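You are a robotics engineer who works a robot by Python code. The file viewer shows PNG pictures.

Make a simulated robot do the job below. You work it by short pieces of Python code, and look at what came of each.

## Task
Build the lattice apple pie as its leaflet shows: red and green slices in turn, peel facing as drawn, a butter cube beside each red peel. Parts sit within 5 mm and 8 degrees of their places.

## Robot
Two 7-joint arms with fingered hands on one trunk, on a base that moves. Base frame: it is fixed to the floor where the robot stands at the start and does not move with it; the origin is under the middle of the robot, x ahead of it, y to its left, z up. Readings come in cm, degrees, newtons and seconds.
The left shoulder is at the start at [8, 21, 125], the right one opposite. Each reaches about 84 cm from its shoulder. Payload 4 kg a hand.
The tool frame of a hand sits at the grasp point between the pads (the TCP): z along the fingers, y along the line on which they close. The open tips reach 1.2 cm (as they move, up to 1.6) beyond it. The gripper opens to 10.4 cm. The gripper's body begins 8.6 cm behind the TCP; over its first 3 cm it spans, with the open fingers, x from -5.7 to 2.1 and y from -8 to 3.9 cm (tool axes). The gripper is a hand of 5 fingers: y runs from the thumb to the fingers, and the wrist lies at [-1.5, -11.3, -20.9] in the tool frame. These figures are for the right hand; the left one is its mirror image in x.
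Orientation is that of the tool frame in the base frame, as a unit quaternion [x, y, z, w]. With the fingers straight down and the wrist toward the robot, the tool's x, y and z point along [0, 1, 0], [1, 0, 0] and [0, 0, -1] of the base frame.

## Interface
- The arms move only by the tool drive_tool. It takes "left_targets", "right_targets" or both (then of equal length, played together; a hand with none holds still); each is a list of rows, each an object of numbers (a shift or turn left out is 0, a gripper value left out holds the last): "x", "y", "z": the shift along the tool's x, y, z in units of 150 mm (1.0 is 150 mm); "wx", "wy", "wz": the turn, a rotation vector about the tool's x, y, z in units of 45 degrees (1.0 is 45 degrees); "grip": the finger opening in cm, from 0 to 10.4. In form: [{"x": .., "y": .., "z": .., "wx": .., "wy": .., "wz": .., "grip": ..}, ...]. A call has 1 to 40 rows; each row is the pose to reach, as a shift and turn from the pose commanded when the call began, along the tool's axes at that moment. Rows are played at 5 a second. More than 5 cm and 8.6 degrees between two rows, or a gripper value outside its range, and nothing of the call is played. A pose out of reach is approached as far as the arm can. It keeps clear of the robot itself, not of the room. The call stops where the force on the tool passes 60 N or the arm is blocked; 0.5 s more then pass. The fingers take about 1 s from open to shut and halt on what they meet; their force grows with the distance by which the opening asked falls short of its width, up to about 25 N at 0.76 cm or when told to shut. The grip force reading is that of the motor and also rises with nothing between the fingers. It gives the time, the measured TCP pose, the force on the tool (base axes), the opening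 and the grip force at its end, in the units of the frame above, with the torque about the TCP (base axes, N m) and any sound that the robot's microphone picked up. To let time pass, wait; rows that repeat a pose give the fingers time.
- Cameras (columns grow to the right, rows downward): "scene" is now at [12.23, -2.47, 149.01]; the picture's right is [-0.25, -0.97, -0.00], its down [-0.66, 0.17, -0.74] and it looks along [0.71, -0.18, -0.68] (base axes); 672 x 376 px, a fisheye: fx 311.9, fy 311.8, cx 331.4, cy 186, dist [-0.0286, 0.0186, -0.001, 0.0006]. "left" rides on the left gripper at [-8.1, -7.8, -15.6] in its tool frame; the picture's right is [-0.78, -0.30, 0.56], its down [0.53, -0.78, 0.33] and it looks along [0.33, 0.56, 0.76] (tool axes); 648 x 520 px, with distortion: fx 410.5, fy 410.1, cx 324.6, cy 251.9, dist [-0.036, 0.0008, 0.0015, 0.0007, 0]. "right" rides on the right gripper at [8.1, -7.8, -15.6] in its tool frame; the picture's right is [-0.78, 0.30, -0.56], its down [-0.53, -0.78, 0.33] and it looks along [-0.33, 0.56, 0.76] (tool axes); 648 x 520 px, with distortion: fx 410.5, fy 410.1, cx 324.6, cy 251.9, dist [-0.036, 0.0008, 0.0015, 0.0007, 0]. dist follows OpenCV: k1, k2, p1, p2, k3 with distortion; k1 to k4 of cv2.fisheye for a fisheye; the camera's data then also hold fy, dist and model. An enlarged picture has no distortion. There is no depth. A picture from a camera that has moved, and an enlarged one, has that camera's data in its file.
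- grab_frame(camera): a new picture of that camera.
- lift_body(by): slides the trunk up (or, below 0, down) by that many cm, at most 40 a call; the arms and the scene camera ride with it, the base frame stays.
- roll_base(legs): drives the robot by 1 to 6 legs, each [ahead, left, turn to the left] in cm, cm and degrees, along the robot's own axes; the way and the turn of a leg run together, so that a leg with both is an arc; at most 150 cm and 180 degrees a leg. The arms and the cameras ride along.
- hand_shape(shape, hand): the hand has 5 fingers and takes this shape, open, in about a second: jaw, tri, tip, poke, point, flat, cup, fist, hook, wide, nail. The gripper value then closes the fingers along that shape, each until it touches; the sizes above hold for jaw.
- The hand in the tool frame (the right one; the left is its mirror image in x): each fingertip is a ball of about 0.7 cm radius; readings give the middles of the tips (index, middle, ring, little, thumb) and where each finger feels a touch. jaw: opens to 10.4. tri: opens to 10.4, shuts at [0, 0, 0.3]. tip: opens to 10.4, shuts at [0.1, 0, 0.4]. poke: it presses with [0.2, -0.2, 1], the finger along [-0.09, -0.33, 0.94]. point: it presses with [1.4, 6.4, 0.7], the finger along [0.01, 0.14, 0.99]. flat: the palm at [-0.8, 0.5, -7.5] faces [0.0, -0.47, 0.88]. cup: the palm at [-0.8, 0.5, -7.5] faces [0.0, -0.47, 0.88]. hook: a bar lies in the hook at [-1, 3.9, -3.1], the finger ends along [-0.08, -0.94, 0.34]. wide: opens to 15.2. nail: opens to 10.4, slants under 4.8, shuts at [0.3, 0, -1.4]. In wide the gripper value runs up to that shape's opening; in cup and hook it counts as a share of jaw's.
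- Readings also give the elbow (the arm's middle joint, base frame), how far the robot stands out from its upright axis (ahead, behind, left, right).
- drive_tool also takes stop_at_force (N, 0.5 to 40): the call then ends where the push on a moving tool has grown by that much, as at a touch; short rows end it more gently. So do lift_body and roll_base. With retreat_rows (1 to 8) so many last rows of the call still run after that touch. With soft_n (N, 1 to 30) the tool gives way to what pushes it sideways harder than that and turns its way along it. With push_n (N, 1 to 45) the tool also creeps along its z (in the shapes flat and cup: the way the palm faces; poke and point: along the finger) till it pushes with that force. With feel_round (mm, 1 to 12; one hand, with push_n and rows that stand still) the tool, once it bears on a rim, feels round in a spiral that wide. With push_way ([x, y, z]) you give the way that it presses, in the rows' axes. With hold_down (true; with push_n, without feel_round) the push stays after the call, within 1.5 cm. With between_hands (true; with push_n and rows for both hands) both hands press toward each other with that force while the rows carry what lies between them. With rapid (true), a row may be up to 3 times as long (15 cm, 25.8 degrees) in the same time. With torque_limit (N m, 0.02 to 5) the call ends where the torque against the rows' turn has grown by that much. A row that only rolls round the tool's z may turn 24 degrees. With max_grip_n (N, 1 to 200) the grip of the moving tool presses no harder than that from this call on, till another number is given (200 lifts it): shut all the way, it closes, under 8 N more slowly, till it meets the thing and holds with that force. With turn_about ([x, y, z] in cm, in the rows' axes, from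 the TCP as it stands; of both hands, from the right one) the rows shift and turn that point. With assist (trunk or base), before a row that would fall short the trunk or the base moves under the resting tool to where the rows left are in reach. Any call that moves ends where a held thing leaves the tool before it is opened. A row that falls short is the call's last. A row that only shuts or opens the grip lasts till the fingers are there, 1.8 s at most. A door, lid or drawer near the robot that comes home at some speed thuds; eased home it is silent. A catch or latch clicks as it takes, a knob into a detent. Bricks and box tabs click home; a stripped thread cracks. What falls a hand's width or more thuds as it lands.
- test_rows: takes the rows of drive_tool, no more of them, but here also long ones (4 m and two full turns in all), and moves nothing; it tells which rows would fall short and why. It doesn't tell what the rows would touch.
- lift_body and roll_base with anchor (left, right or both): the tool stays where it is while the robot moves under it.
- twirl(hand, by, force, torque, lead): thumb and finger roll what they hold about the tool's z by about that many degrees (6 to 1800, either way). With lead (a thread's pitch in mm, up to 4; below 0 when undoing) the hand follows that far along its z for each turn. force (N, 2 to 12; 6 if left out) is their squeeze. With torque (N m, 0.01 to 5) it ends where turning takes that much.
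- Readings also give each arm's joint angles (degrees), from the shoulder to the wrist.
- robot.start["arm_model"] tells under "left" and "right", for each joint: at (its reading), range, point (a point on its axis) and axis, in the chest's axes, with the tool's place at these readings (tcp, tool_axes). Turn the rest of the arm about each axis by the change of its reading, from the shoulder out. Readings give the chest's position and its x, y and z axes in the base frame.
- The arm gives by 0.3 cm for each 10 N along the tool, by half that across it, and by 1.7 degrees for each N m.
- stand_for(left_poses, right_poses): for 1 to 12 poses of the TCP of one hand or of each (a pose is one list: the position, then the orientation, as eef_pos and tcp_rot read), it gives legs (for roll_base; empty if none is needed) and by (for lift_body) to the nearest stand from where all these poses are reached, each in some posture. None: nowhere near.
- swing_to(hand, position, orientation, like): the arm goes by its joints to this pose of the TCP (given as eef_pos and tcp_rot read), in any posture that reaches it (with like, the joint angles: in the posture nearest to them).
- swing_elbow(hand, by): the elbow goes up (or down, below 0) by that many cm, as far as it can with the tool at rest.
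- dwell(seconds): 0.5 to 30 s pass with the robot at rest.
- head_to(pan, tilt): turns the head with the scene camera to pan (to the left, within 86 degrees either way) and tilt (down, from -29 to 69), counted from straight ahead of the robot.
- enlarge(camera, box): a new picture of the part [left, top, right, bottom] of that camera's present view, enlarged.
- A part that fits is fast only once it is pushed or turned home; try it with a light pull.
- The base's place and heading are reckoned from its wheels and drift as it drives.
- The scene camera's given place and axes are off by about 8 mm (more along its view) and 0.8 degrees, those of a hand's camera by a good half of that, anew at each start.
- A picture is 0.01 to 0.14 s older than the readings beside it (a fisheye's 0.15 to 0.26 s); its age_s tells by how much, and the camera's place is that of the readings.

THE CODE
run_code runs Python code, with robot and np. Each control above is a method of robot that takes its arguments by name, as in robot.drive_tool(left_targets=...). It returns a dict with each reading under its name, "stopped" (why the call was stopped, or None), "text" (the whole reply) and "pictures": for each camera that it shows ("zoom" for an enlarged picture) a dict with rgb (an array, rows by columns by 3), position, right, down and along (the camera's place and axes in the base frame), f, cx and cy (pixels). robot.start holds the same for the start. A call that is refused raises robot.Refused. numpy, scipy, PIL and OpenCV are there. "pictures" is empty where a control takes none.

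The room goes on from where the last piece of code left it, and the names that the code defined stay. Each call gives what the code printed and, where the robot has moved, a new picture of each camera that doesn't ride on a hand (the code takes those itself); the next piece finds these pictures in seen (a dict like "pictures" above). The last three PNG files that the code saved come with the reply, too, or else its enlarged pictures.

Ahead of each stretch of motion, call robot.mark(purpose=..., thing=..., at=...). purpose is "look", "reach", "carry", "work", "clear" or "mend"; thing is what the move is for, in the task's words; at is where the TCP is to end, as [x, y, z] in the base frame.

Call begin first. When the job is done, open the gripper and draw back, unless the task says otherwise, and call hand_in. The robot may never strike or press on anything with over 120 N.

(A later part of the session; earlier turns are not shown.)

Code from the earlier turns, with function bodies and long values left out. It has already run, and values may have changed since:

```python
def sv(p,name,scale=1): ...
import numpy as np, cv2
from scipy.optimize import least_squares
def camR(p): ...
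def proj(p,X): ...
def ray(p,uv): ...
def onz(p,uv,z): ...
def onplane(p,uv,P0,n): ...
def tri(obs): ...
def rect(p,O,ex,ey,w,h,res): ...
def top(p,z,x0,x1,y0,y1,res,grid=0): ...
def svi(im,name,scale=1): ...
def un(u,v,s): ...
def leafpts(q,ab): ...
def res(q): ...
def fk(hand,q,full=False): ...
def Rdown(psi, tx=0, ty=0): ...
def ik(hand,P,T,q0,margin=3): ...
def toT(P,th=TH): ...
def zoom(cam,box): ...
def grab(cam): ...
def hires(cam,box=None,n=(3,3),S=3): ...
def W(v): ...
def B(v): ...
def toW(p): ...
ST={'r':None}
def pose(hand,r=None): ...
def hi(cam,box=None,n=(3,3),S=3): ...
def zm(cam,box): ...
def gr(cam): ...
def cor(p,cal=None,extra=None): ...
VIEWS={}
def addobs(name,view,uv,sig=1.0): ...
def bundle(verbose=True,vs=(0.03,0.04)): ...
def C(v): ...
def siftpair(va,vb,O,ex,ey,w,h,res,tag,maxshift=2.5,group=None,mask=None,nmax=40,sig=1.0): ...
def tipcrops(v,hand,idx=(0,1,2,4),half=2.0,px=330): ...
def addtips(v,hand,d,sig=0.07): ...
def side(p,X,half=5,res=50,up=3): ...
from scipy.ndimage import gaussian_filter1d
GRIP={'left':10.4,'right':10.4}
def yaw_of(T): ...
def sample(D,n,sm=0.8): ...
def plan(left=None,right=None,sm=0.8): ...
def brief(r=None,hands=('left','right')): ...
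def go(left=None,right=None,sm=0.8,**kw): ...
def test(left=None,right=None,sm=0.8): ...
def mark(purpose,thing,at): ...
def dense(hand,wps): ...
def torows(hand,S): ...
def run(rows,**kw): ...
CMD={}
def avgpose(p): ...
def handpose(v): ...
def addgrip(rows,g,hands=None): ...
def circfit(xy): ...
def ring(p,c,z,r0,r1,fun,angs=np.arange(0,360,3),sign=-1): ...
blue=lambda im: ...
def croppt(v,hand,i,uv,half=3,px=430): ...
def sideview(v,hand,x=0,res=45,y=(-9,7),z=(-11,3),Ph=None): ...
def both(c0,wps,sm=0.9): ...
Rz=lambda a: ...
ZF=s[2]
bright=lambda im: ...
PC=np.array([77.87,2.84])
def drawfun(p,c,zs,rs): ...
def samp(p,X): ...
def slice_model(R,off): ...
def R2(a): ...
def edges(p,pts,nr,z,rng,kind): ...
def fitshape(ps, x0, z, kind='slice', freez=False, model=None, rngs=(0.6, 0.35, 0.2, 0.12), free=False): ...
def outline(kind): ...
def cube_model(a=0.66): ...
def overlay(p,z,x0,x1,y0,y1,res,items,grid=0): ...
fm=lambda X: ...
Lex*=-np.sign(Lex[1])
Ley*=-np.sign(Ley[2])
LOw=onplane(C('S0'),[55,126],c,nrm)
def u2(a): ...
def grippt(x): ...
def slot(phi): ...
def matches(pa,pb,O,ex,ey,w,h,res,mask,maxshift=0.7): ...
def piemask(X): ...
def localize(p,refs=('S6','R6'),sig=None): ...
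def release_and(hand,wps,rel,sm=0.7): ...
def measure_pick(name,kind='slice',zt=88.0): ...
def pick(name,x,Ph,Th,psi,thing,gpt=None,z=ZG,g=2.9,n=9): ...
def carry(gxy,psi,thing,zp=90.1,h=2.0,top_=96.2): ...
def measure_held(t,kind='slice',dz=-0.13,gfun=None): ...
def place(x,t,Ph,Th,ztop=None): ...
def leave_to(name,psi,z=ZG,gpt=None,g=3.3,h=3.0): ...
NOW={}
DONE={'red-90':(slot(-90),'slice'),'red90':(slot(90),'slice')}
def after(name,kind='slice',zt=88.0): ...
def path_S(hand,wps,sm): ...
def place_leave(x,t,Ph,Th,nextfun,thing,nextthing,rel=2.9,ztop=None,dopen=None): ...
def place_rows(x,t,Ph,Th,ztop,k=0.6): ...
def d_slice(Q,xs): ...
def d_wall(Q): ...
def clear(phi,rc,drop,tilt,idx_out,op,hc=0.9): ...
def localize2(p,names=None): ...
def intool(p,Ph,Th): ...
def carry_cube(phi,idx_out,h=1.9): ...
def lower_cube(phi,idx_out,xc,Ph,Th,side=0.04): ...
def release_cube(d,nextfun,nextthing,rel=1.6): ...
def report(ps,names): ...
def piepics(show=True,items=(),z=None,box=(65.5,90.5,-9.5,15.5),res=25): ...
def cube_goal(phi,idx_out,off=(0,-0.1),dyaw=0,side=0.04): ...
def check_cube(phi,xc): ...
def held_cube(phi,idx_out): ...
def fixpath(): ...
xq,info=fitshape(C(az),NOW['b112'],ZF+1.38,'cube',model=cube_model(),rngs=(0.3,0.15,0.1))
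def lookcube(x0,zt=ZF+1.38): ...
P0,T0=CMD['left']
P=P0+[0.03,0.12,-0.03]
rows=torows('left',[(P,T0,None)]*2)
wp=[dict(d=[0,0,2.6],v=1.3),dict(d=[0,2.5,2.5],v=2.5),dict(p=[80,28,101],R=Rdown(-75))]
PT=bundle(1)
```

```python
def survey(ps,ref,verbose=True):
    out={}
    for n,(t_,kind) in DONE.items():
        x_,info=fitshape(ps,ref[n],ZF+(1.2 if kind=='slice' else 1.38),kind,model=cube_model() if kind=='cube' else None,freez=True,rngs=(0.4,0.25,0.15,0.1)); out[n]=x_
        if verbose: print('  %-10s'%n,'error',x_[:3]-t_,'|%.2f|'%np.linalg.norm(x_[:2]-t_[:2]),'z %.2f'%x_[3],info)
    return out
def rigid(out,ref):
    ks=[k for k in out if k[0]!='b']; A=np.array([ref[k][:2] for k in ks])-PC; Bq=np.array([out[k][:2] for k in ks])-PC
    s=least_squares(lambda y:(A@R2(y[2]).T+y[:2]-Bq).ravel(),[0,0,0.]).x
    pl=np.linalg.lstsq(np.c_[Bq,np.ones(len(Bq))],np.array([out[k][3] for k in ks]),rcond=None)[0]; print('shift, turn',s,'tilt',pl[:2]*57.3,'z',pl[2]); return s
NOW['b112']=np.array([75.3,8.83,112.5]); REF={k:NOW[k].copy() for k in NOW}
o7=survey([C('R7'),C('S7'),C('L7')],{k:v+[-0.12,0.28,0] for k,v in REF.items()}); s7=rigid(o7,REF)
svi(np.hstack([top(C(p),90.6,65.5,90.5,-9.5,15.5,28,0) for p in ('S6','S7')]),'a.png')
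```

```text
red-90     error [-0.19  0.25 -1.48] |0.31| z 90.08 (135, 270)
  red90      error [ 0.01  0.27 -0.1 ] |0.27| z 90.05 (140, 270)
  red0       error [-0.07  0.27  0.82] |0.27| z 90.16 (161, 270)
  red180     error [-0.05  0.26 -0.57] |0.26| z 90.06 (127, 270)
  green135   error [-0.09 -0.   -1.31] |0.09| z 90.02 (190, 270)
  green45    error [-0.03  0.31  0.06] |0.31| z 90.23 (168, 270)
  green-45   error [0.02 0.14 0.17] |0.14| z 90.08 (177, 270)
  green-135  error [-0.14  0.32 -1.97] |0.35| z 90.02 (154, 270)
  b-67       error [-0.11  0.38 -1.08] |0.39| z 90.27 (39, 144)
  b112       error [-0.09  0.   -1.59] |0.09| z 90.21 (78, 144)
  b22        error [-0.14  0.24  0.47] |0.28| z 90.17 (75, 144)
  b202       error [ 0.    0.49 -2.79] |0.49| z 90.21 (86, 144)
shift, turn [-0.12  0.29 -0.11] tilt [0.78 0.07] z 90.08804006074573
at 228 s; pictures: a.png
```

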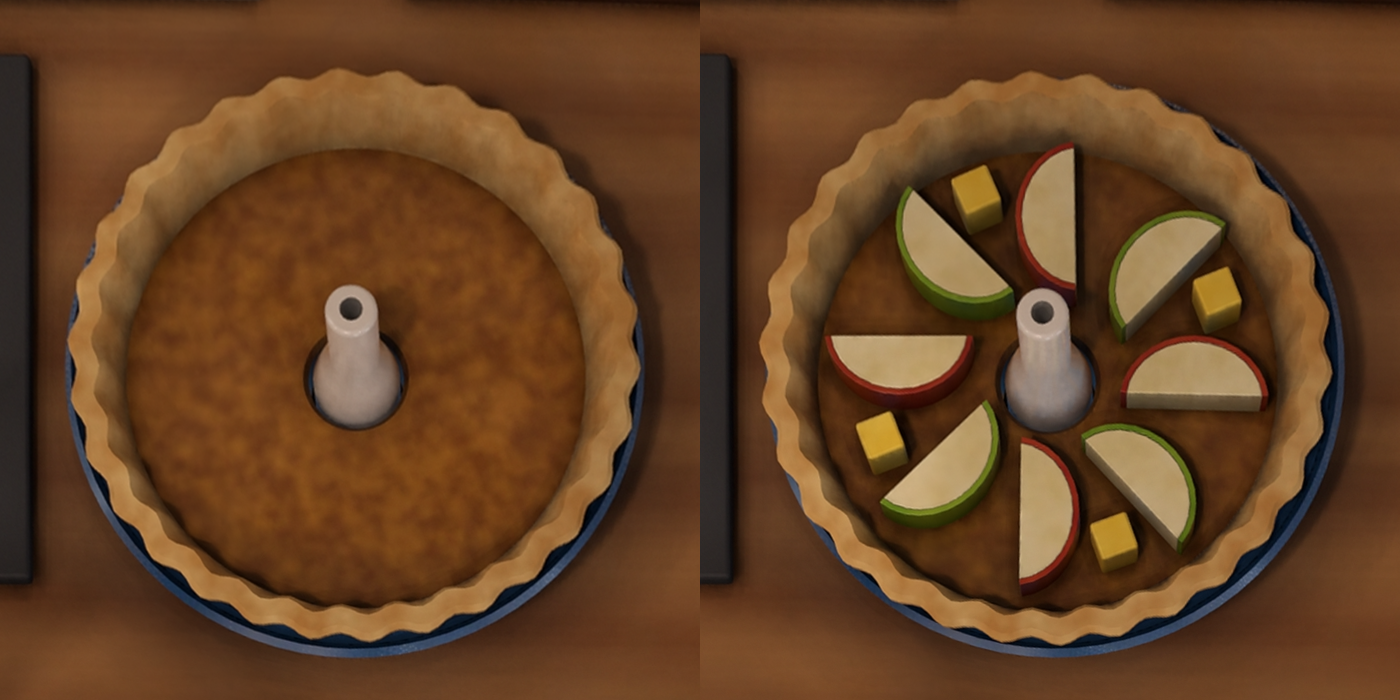

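```python
phi=-67.0; PCn=PC+s7[:2]; Pg=np.r_[PCn+(8.33+2.35)*u2(phi)+0.08*u2(phi-90),91.0]
mark('mend','pie crust',Pg)
r=robot.hand_shape(shape='tip',hand='right'); ST['r']=r; GRIP['right']=10.4; brief(r,['right'])
PR,TR=handpose('R7'); CMD['right']=((PR+CMD['right'][0])/2,CMD['right'][1])
wp=[dict(p=Pg+[0,-1.2,5],R=Rdown(phi+180),g=3.2),dict(p=Pg+[0,0,1.5],v=1.4)]
rows=plan(right=wp,sm=0.7); print(robot.test_rows(**rows)['text'][:30]); r=run(rows)
SLN={k:o7[k][:3].copy() for k in o7 if k[0]!='b'}
b=localize2(avgpose(zm('right',[90,120,400,368]))); Ph,Th=handpose(b); tip=Ph+Th@np.array(r['right_fingertips'][0]); d=tip[:2]-PCn
print('hand',Ph,CMD['right'][0],'index r %.2f side %.2f z %.2f'%(d@u2(phi),d@u2(phi+90),tip[2])); svi(b['rgb'],'a.png',1.3)
```

```text
t 229.1 stopped: None []
right [ 80.31 -20.22 100.9 ] yaw 79.9 z-axis [ 0.2 -0.3] F [ 0.55 -0.53  0.2 ] open 10.0 grip 0.1 q [61.7, 63.7, -69.7, 92.7, 93.6, -88.1, -53.9] elbow [ 54. -43. 111.]
   tips [[0.14, 5.52, 0.34], [-0.89, -0.48, -4.3], [-0.02, -5.89, 0.2]] {}
every row is in reach
right fi
t 231.6 stopped: None []
right [81.85 -6.6  92.48] yaw 112.7 z-axis [-0.  -0.3] F [-0.27  1.19 -0.1 ] open 3.0 grip 0.0 q [33.0, 61.5, -75.5, 73.3, 94.4, -86.1, -77.6] elbow [ 64. -35. 110.]
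   tips [[0.01, 2.24, 0.41], [-0.87, -0.42, -4.7], [0.03, -2.42, 0.3]] {}
   meas-cmd [-0.01  0.13 -0.02] [-0.26  0.02 -0.27]
landmarks right 7 319 389 [ 0.14  0.11  0.01  0.01 -0.02  0.06]
hand [81.99 -6.54 92.49] [81.85 -6.73 92.5 ] index r 8.32 side 0.13 z 92.07
at 232 s; pictures: scene, a.png
```

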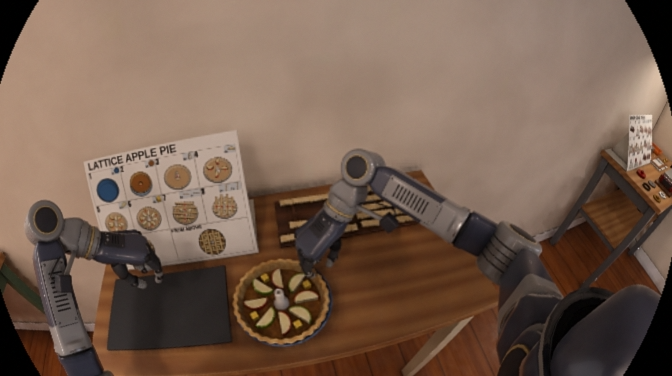

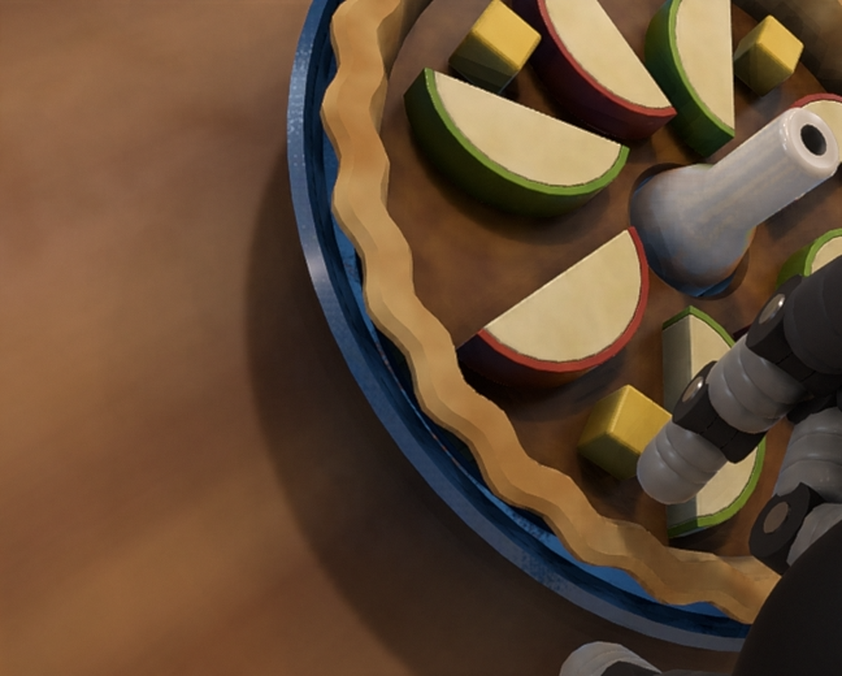

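```python
def crust_off():
    s_=zm('scene',[230,238,340,352]); p=C(s_); cd=ring(p,[77.85,2.9],89.6,10.15,11.0,blue,np.arange(100,290,2))
    out={}
    for k in SLN:
        x_,info=fitshape(p,SLN[k],ZF+1.2,rngs=(0.4,0.25,0.15,0.1))
        if info[0]>55: out[k]=x_
    s=rigid(out,REF); print('dish',cd,'n',len(out),'crust minus dish',s[:2]-(cd[0]-[77.87,2.87])); return s_,s
mark('mend','pie crust',CMD['right'][0]+np.r_[0.55*u2(phi),-1.5])
r=go(right=[dict(d=np.r_[0.1*u2(phi)-0.08*u2(phi+90),-1.5],v=0.7),dict(d=np.r_[0.5*u2(phi),0],t=2.5)],sm=0.5)
s_,s=crust_off()
```

```text
t 233.5 stopped: None []
right [82.05 -7.15 90.99] yaw 112.7 z-axis [-0.2 -0.2] F [ 0.03  1.75 -0.3 ] open 3.5 grip 0.0 q [33.7, 60.0, -75.9, 71.9, 93.4, -85.7, -79.9] elbow [ 64. -35. 110.]
   tips [[-0.01, 2.38, 0.38], [-0.87, -0.42, -4.7], [0.03, -2.42, 0.3]] {'right_touch': [[-0.08, 1.88, 0.46], None, None, None, None]}
   meas-cmd [ 0.04  0.16 -0.01] [-0.19  0.17 -0.27]
shift, turn [-0.01  0.12  0.04] tilt [-0.  0.] z 90.06302642734262
dish (array([77.88,  2.87]), np.float64(10.527), np.int64(95), np.float64(0.009)) n 8 crust minus dish [-0.03  0.11]
at 233 s; pictures: scene, 533_zoom.png
```

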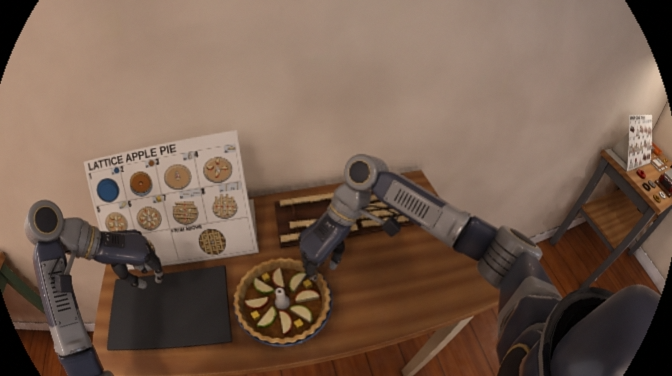

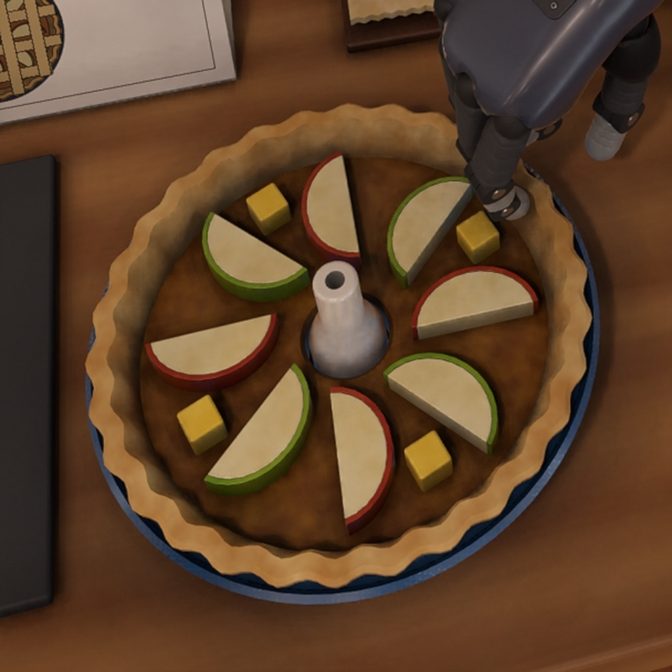

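```python
for n in ('s4l','s4r','s5l','s5r','s6l','s6r','s7l','s7r','s8l','s8r','s1l','s1r','s2l','s2r','s3l','s3r'): print(n,PT[n],end='; ')
svi(np.vstack([top(C(v),87.89,92,103,-41,-16,46,1) for v in ('R1','R2')]),'a.png')
svi(np.vstack([top(C(v),86.6,92,103,-41,-16,46,1) for v in ('R1','R2')]),'b.png')
```

```text
s4l [101.73 -19.86  87.89]; s4r [101.1  -39.43  87.89]; s5l [ 99.14 -19.95  87.9 ]; s5r [ 97.85 -35.05  87.88]; s6l [ 96.15 -20.32  87.9 ]; s6r [ 94.93 -35.42  87.88]; s7l [100.49  -2.46  87.89]; s7r [ 98.88 -17.76  87.89]; s8l [96.5   0.6  87.89]; s8r [ 95.86 -18.98  87.89]; s1l [108.92  -1.    87.89]; s1r [108.03 -20.57  87.89]; s2l [108.54 -24.79  87.89]; s2r [107.93 -40.17  87.89]; s3l [104.75 -14.73  87.89]; s3r [104.67 -34.29  87.89];
at 233 s; pictures: a.png, b.png
```

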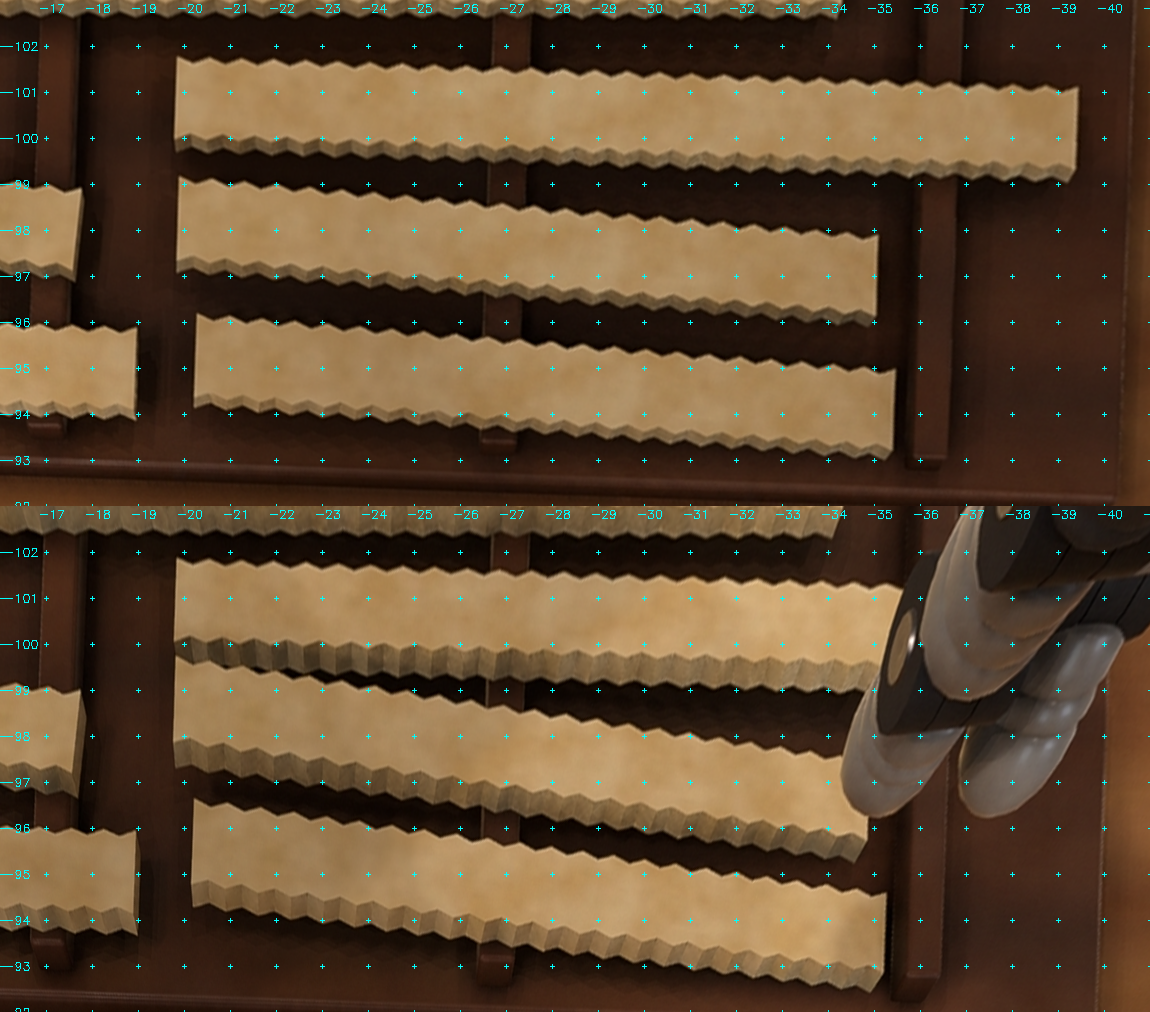

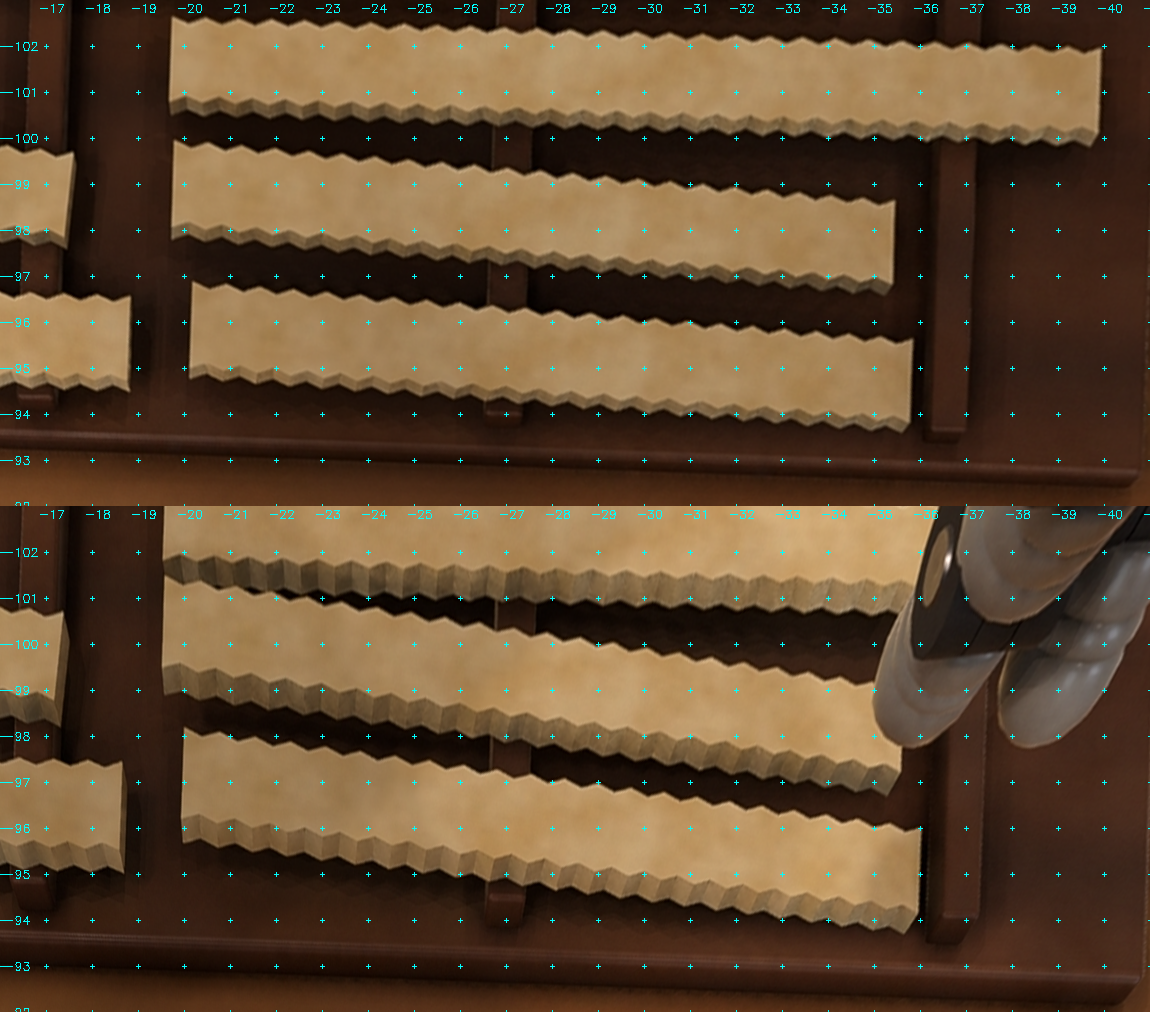

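```python
lib10=r'''
def strip_model(L,w=0.8):
    t=np.linspace(-L/2+0.3,L/2-0.3,int(L*6)); e=np.linspace(-w+0.25,w-0.25,14); one=np.ones
    M=np.r_[np.c_[w*one(len(t)),t],np.c_[-w*one(len(t)),t],np.c_[e,L/2*one(14)],np.c_[e,-L/2*one(14)]]
    N=np.r_[np.tile([1.,0],(len(t),1)),np.tile([-1.,0],(len(t),1)),np.tile([0,1.],(14,1)),np.tile([0,-1.],(14,1))]
    return M,N
def strip_pts(x,M):
    # x: centre x, y, heading of the width axis, z of the top, slope along its length (deg)
    return np.c_[M@R2(x[2]).T+x[:2],x[3]+M[:,1]*np.tan(np.radians(x[4]))]
def sedges(p,X,Nw,rng):
    s=np.arange(-rng-0.15,rng+0.15,0.015); Q=X[:,None]+s[None,:,None]*np.c_[Nw,0*Nw[:,0]][:,None]
    im=samp(p,Q)+1; rr,gg,bb=im[...,0],im[...,1],im[...,2]
    good=(gg/rr>0.68)&(gg/rr<0.87)&(bb/rr>0.33)&(bb/rr<0.62)&(rr>60)
    g=np.sqrt((gaussian_filter1d(np.log(im+15),1.8,axis=1,order=1)**2).mean(-1))
    g2=g*np.roll(good,7,axis=1)*np.roll(good,10,axis=1)*(np.roll(im.sum(-1),-6,axis=1)>8); g2[:,:10]=0; g2[:,-8:]=0
    g2=np.where(g2>0.008,np.minimum(g2,0.03)+0.05*g2,0)*np.exp(-0.5*(s/rng)**2); k=g2.argmax(1); i=np.arange(len(X))
    for _ in range(4):
        k=np.clip(k,1,len(s)-2); k=k+(g[i,k+1]>g[i,k])-((g[i,k-1]>g[i,k])&(g[i,k+1]<=g[i,k])).astype(int)
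    return Q[i,k],g2.max(1)>0
def fitstrip(ps,x0,L,free=(1,1,1,1,1),rngs=(0.4,0.25,0.18),dims=False):
    x=np.array(x0,float); M,N=strip_model(L); free=np.array(free,bool); pr=np.array([0.3,0.3,3,0.3,3.]); x00=x.copy()
    for rng in rngs:
        X=strip_pts(x,M); Nw=N@R2(x[2]).T; E=[]
        for p in ps:
            fac=((p['position'][:2]-X[:,:2])*Nw).sum(1)>0.1*(p['position'][2]-X[:,2])
            e,ok=sedges(p,X,Nw,rng); E.append((p,e[ok],ok,np.where(fac,0.5,1)[ok]*np.where(abs(N[ok,1])>0,1.5,1)))
        def f(y):
            z=x.copy(); z[free]=y[:-2]; Xz=strip_pts(z,M); out=[]
            for p,e,ok,w in E:
                o=p['position']; q=o+(e-o)*((Xz[ok,2]-o[2])/(e[:,2]-o[2]))[:,None]
                d=((((q[:,:2]-z[:2])@R2(z[2]))-M[ok])*N[ok]).sum(1)
                if dims: d=d-abs(N[ok])@y[-2:]
                out.append(w*np.sign(d)*np.sqrt(np.log1p((d/0.08)**2)))
            return np.r_[np.concatenate(out),(z-x00)/pr,y[-2:]]
        s=least_squares(f,np.r_[x[free],0,0]); x[free]=s.x[:-2]
    info=[(int((ok&(abs(N[:,0])>0)).sum()),int((ok&(abs(N[:,1])>0)).sum())) for p,e,ok,w in E]
    return (x,info,s.x[-2:]) if dims else (x,info)
def drawstrip(p,xs,Ls,z,x0,x1,y0,y1,res,cols=None,grid=0):
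    im=top(p,z,x0,x1,y0,y1,res,grid).copy(); o=p['position']
    for j,(x,L) in enumerate(zip(xs,Ls)):
        X=strip_pts(x,strip_model(L)[0])[::2]; q=o+(X-o)*((z-o[2])/(X[:,2]-o[2]))[:,None]
        for a in q: cv2.circle(im,(int(round((y1-a[1])*res)),int(round((x1-a[0])*res))),1,(cols or [(0,255,255)]*9)[j],-1)
    return im
'''
open('lib10.py','w').write(lib10); exec(lib10)
STR={}; LEN={'s1':19.6,'s3':19.6,'s4':19.6,'s8':19.6,'s2':15.4,'s5':15.4,'s6':15.4,'s7':15.4}
vs=[C(v) for v in ('R1','R2','S1','L1','S7','R0')]
for n in sorted(LEN):
    l,r_=PT[n+'l'],PT[n+'r']; d=l-r_; ang=np.degrees(np.arctan2(d[1],d[0]))-90; c_=(l+r_)[:2]/2-0.83*u2(ang)
    x0=np.r_[c_,ang,87.92,0] if n not in('s5','s6') else np.r_[c_,ang+3,87.9,5]
    x,info,dm=fitstrip(vs,x0,LEN[n],dims=True); STR[n]=x; print(n,x,dm,info)
svi(np.vstack([drawstrip(C(v),list(STR.values()),[LEN[k] for k in STR],87.9,92,111,-42,2,27) for v in ('R1','R2')]),'a.png')
```

```text
s1 [107.57 -10.74  -2.81  87.94  -0.31] [0.05 0.02] [(234, 28), (114, 14), (234, 28), (199, 14), (234, 28), (210, 14)]
s2 [107.28 -32.43  -2.09  87.98   0.26] [ 0.05 -0.  ] [(184, 28), (177, 17), (184, 28), (0, 0), (74, 14), (0, 0)]
s3 [103.79 -24.48  -0.15  87.98  -0.  ] [ 0.05 -0.  ] [(234, 28), (234, 28), (234, 28), (4, 12), (146, 14), (30, 14)]
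s4 [100.52 -29.6   -1.76  87.96   0.24] [0.05 0.  ] [(234, 28), (206, 16), (234, 28), (0, 0), (62, 14), (0, 0)]
s5 [ 97.61 -27.57  -1.72  87.94   5.12] [ 0.05 -0.03] [(184, 28), (182, 19), (184, 28), (0, 0), (31, 14), (0, 0)]
s6 [ 94.7  -27.96  -2.    87.88   4.92] [ 0.05 -0.01] [(184, 28), (184, 28), (184, 28), (0, 0), (56, 2), (63, 0)]
s7 [ 98.8  -10.01  -6.14  87.94  -0.26] [0.05 0.02] [(184, 28), (114, 14), (184, 28), (106, 14), (184, 28), (162, 14)]
s8 [95.3  -9.15 -1.98 87.94 -0.19] [0.05 0.02] [(181, 14), (118, 14), (234, 28), (111, 14), (234, 28), (180, 14)]
at 233 s; pictures: a.png
```

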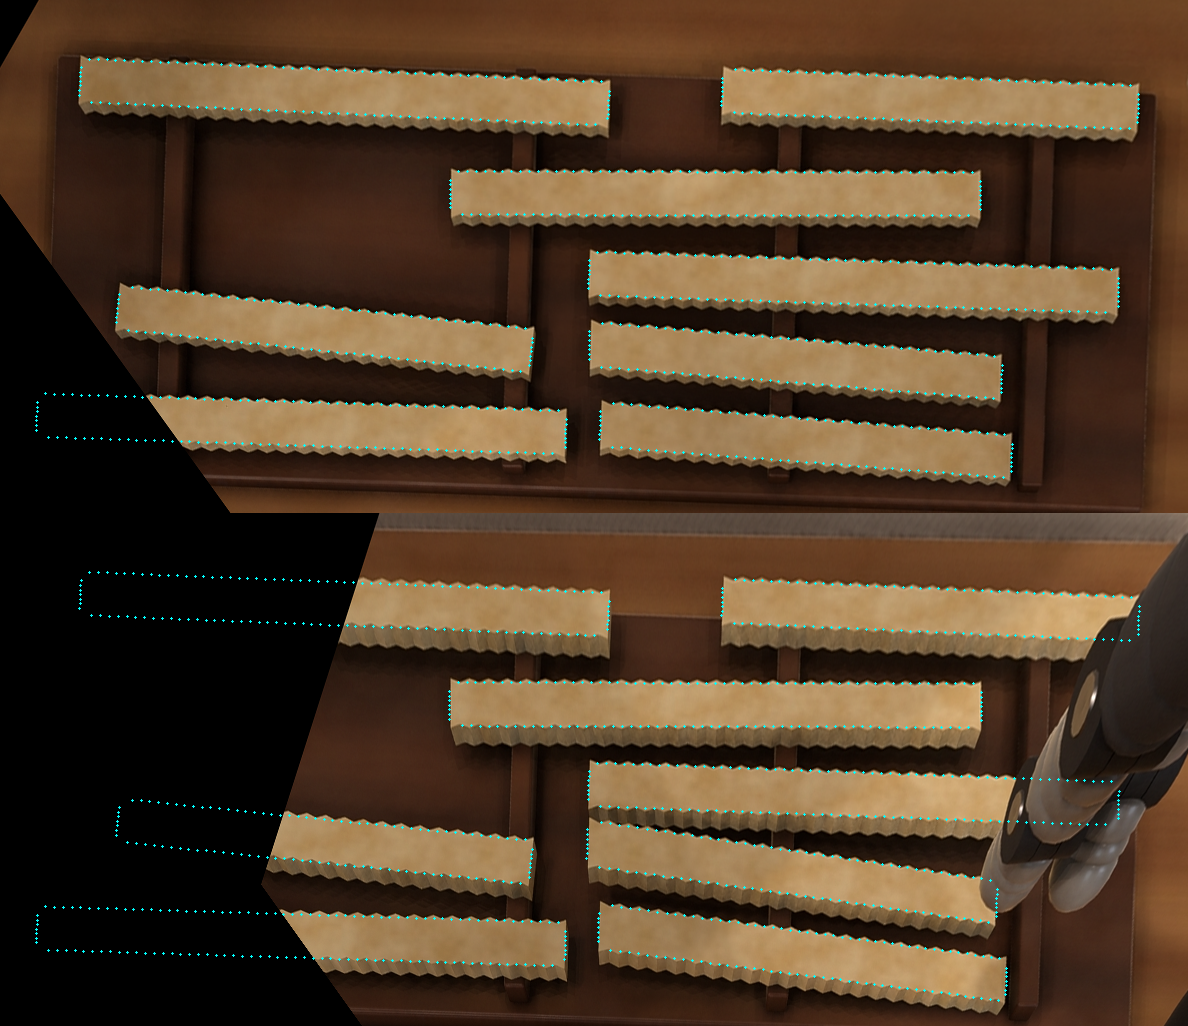

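```python
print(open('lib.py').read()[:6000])
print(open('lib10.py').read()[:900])
s=gr('scene'); l=gr('left'); r_=gr('right')
from PIL import Image
Image.fromarray(np.asarray(s['rgb'])).resize((1344,752)).save('a.png')
Image.fromarray(np.hstack([np.asarray(l['rgb']),np.asarray(r_['rgb'])])).save('b.png')
print([k for k in VIEWS])
```

```text
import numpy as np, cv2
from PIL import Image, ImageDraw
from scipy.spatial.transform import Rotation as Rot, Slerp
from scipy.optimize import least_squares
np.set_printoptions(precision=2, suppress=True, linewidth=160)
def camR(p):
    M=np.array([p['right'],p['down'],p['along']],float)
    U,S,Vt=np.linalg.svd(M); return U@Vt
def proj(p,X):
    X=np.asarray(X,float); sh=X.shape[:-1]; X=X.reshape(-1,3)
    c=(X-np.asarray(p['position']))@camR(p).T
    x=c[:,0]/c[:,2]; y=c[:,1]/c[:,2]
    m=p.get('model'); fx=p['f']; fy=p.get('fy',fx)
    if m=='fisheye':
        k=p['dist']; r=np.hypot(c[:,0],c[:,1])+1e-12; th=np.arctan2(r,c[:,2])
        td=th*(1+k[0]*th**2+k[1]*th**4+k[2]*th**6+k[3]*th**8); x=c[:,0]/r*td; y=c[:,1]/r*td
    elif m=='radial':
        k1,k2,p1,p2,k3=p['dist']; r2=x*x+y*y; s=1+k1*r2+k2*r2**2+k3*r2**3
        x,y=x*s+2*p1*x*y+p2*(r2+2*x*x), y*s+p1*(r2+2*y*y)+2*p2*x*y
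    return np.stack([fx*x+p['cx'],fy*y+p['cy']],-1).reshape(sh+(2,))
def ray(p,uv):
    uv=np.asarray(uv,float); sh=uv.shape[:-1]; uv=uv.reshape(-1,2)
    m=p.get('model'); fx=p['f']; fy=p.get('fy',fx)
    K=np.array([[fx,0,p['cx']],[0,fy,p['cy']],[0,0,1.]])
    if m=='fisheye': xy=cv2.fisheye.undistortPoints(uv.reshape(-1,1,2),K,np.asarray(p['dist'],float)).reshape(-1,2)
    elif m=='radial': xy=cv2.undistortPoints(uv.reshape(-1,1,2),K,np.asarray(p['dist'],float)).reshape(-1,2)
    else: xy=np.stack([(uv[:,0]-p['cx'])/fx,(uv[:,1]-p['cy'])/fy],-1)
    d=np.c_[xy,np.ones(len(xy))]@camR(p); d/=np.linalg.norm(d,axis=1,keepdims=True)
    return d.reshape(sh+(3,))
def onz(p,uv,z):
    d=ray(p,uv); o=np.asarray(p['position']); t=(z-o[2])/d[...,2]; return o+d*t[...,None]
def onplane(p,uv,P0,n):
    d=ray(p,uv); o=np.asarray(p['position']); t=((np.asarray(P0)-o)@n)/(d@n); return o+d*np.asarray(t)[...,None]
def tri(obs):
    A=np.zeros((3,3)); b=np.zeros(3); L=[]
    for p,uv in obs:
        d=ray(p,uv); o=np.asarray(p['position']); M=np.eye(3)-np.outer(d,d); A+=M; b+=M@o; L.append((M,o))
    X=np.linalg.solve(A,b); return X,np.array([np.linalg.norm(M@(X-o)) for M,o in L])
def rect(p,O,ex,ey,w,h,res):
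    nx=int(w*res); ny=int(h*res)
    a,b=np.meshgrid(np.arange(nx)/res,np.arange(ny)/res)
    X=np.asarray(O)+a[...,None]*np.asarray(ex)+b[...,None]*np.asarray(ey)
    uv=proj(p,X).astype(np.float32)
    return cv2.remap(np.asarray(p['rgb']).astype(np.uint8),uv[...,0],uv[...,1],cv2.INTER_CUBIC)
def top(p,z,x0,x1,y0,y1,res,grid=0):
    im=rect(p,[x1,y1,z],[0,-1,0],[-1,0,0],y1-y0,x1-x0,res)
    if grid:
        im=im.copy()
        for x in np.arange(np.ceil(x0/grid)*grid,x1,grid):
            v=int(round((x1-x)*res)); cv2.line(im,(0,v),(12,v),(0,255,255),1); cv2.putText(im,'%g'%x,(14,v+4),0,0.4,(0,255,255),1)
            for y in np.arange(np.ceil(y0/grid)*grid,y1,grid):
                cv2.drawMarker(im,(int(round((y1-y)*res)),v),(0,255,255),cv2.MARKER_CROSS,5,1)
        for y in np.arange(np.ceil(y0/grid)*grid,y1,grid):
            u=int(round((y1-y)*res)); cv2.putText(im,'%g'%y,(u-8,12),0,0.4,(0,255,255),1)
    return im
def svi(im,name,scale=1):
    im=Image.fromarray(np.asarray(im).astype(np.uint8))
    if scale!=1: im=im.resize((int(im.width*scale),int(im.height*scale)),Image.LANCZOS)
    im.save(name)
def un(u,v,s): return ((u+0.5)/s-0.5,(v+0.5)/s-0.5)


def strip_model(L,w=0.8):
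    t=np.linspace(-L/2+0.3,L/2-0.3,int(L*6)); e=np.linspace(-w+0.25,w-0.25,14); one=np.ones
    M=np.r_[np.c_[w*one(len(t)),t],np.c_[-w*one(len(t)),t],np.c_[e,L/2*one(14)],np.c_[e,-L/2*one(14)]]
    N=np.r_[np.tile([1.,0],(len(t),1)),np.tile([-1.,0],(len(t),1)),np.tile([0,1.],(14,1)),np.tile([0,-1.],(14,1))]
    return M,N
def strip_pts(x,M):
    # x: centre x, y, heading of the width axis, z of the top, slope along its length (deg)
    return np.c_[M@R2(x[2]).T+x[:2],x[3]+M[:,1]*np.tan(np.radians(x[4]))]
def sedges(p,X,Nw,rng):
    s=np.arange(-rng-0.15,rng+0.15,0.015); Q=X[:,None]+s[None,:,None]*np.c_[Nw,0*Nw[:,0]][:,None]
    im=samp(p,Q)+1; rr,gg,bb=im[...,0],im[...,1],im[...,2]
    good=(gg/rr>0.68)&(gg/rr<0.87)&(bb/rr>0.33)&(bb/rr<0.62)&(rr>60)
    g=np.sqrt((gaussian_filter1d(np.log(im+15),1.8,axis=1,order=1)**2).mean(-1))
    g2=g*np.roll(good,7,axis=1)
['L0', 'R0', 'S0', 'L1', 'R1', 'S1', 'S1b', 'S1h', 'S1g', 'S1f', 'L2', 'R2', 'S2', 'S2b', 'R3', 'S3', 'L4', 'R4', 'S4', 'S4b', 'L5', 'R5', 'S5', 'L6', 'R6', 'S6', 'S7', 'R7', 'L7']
at 233 s; pictures: a.png, b.png
```

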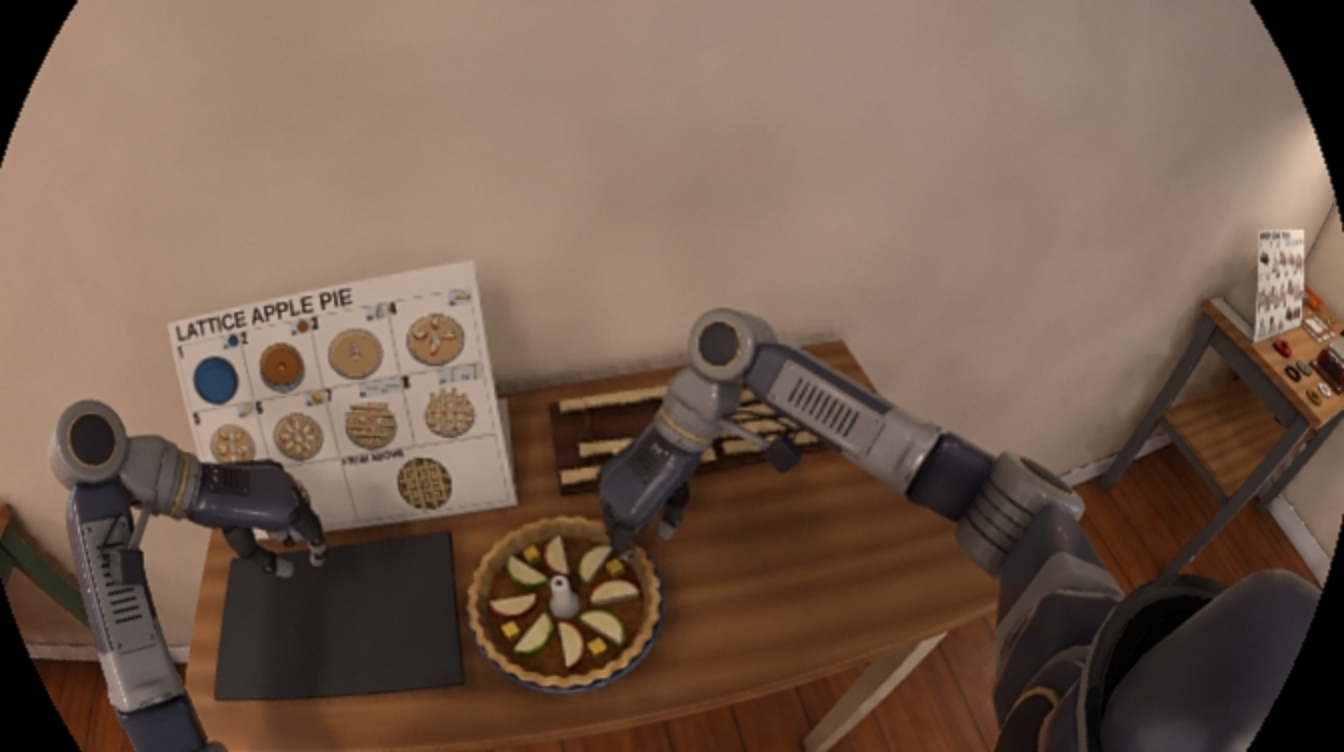

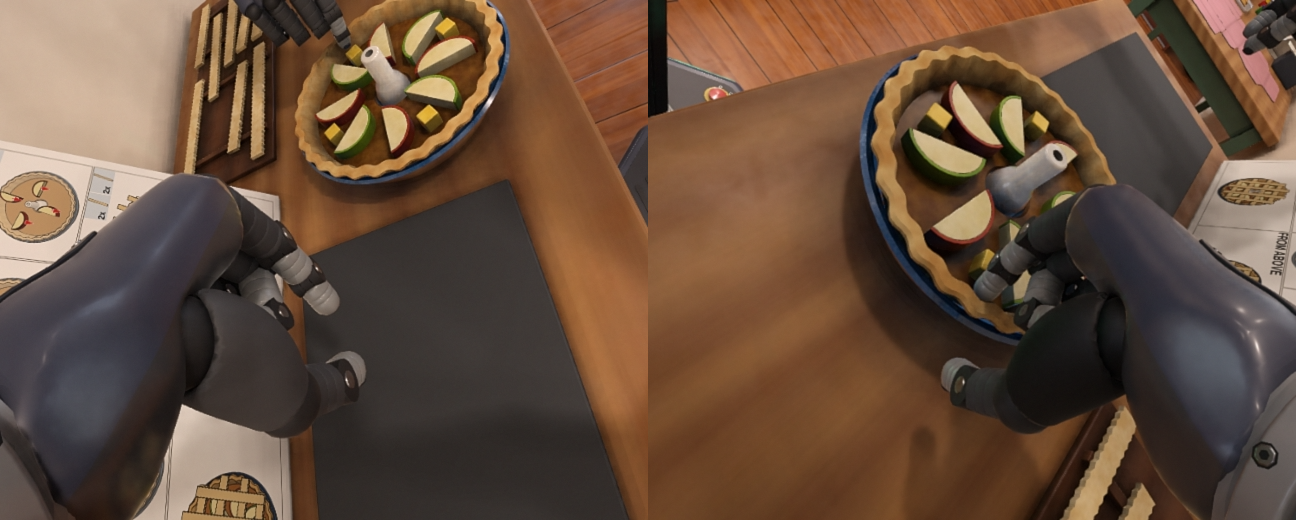

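```python
a=zm('scene',[160,175,250,235]); b=zm('scene',[180,215,250,265])
svi(a['rgb'],'a.png',1.5); svi(b['rgb'],'b.png',1.5); print(np.asarray(a['rgb']).shape)
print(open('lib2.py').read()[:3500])
```

```text
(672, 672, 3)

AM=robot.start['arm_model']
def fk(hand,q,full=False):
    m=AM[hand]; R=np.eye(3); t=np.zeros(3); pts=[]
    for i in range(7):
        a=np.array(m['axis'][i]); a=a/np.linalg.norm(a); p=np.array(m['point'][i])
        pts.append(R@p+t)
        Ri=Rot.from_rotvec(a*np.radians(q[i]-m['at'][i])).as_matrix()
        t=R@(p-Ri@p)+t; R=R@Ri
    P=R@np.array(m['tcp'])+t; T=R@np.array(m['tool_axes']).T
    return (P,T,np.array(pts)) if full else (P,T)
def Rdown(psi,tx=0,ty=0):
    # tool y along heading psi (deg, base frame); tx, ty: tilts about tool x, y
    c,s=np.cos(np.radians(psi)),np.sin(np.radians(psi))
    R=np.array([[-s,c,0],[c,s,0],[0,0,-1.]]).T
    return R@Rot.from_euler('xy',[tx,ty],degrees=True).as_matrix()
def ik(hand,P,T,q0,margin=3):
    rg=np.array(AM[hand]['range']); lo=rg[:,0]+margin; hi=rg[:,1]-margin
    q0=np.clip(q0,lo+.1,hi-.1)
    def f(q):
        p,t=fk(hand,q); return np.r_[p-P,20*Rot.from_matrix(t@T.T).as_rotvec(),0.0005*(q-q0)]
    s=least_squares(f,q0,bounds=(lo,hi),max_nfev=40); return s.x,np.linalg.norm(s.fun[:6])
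at 233 s; pictures: a.png, b.png
```

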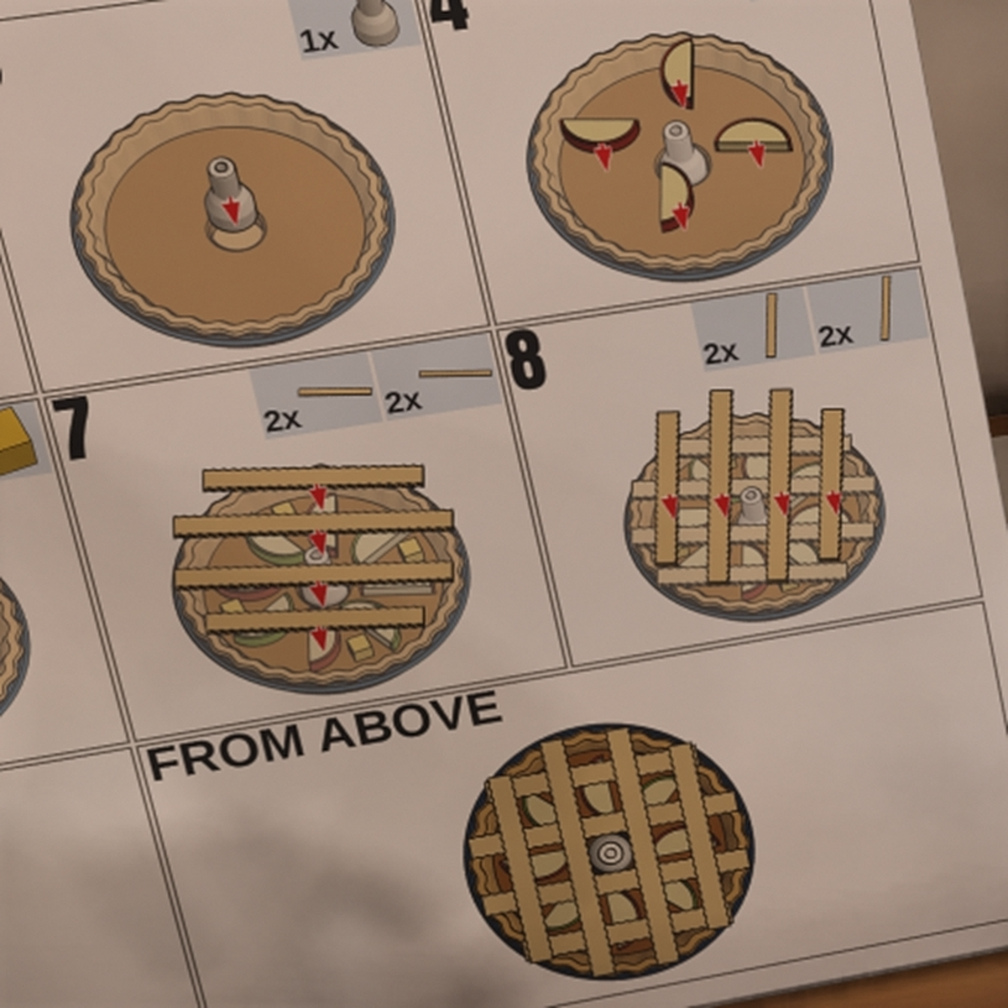

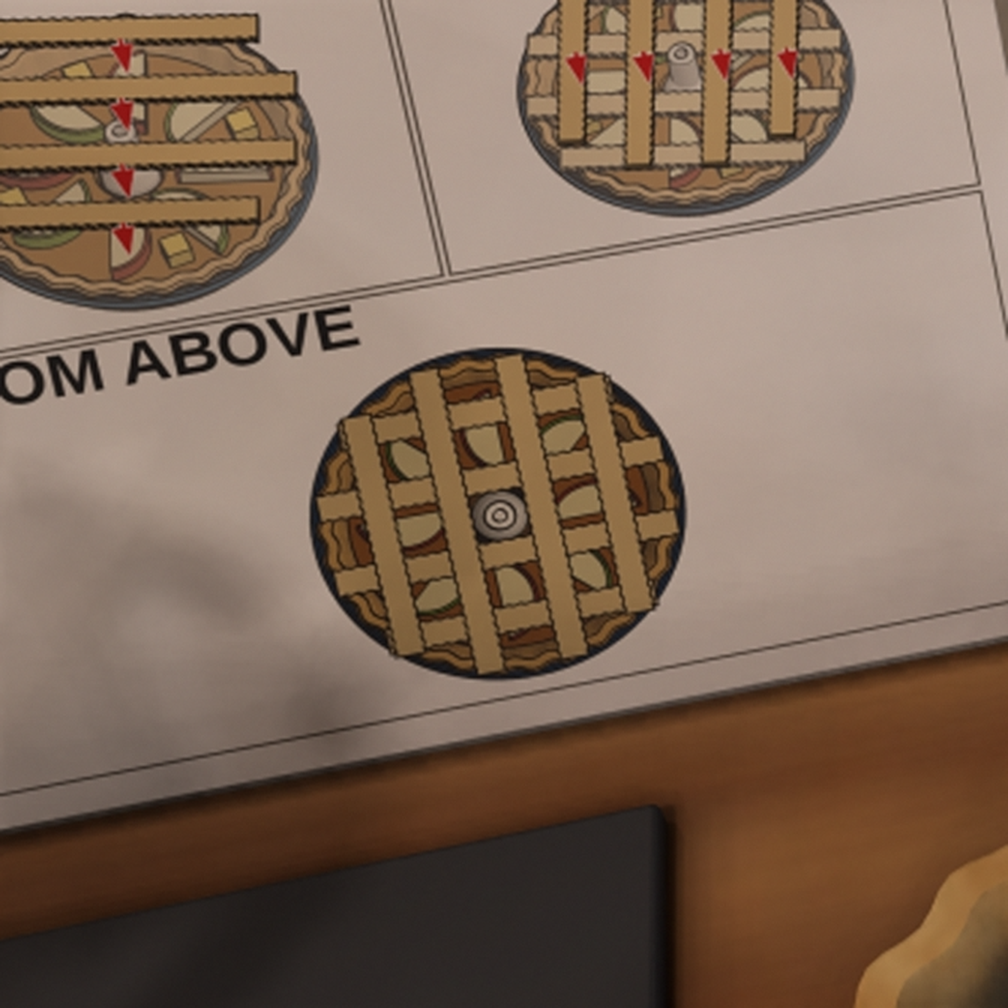

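```python
r=ST['r']; brief(r,['right'])
print({k:v for k,v in r.items() if k.startswith('right') and k not in('right_joint angles',)})
print(r['text'])
```

```text
t 233.5 stopped: None []
right [82.05 -7.15 90.99] yaw 112.7 z-axis [-0.2 -0.2] F [ 0.03  1.75 -0.3 ] open 3.5 grip 0.0 q [33.7, 60.0, -75.9, 71.9, 93.4, -85.7, -79.9] elbow [ 64. -35. 110.]
   tips [[-0.01, 2.38, 0.38], [-0.87, -0.42, -4.7], [0.03, -2.42, 0.3]] {'right_touch': [[-0.08, 1.88, 0.46], None, None, None, None]}
{'right_eef_pos': [73.07, -38.01, 90.99], 'right_tcp_rot': [-0.002, 1.0, -0.001, -0.002], 'right_force': [0.7, 1.6, -0.3], 'right_ft_torque': [0.01, 0.02, 0.0], 'right_opening': 3.5, 'right_gripper_force': 0.0, 'right_shape': 'tip', 'right_fingertips': [[-0.01, 2.38, 0.38], [-0.87, -0.42, -4.7], [-2.46, -0.68, -5.59], [-3.56, -0.84, -6.24], [0.03, -2.42, 0.3]], 'right_touch': [[-0.08, 1.88, 0.46], None, None, None, None], 'right_elbow': [45.35, -56.58, 109.88], "right joints allow a turn about the tool's z of": [160.0, -110.0]}
t: 233.5
left_eef_pos: [84.58, -4.68, 100.74]
left_tcp_rot: [0.998, -0.065, 0.003, 0.002]
left_force: [0.4, 0.1, -0.1]
left_ft_torque: [-0.01, 0.01, -0.04]
left_opening: 2.19
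left_gripper_force: 0.0
left_shape: tip
left_fingertips: [[-0.09, 1.81, 0.37], [0.86, -0.48, -4.71], [2.49, -0.69, -5.5], [3.65, -0.89, -6.19], [0.03, -1.87, 0.29]]
left_joint angles: [46.4, 42.3, -29.5, 93.0, 66.4, -115.4, -59.6]
left_elbow: [65.94, 13.0, 101.77]
right_eef_pos: [73.07, -38.01, 90.99]
right_tcp_rot: [-0.002, 1.0, -0.001, -0.002]
right_force: [0.7, 1.6, -0.3]
right_ft_torque: [0.01, 0.02, 0.0]
right_opening: 3.5
right_gripper_force: 0.0
right_shape: tip
right_fingertips: [[-0.01, 2.38, 0.38], [-0.87, -0.42, -4.7], [-2.46, -0.68, -5.59], [-3.56, -0.84, -6.24], [0.03, -2.42, 0.3]]
right_touch: [[-0.08, 1.88, 0.46], -, -, -, -]
right_joint angles: [33.7, 60.0, -75.9, 71.9, 93.4, -85.7, -79.9]
right_elbow: [45.35, -56.58, 109.88]
right joints allow a turn about the tool's z of: [160.0, -110.0]
trunk travel left (down, up): [-62.6, 21.4]
robot x, y, heading: [33.25, -11.14, -22.9]
stands out: [58.1, 27.0, 42.9, 44.5]
chest position: [33.83, -11.47, 125.0]
chest axes: [[0.9218, -0.3877, -0.0027], [0.3877, 0.9218, -0.0004], [0.0027, -0.0006, 1.0]]
head pan, tilt: [-14.6, 42.5]
at 233 s; pictures: none, as the robot has not moved
```

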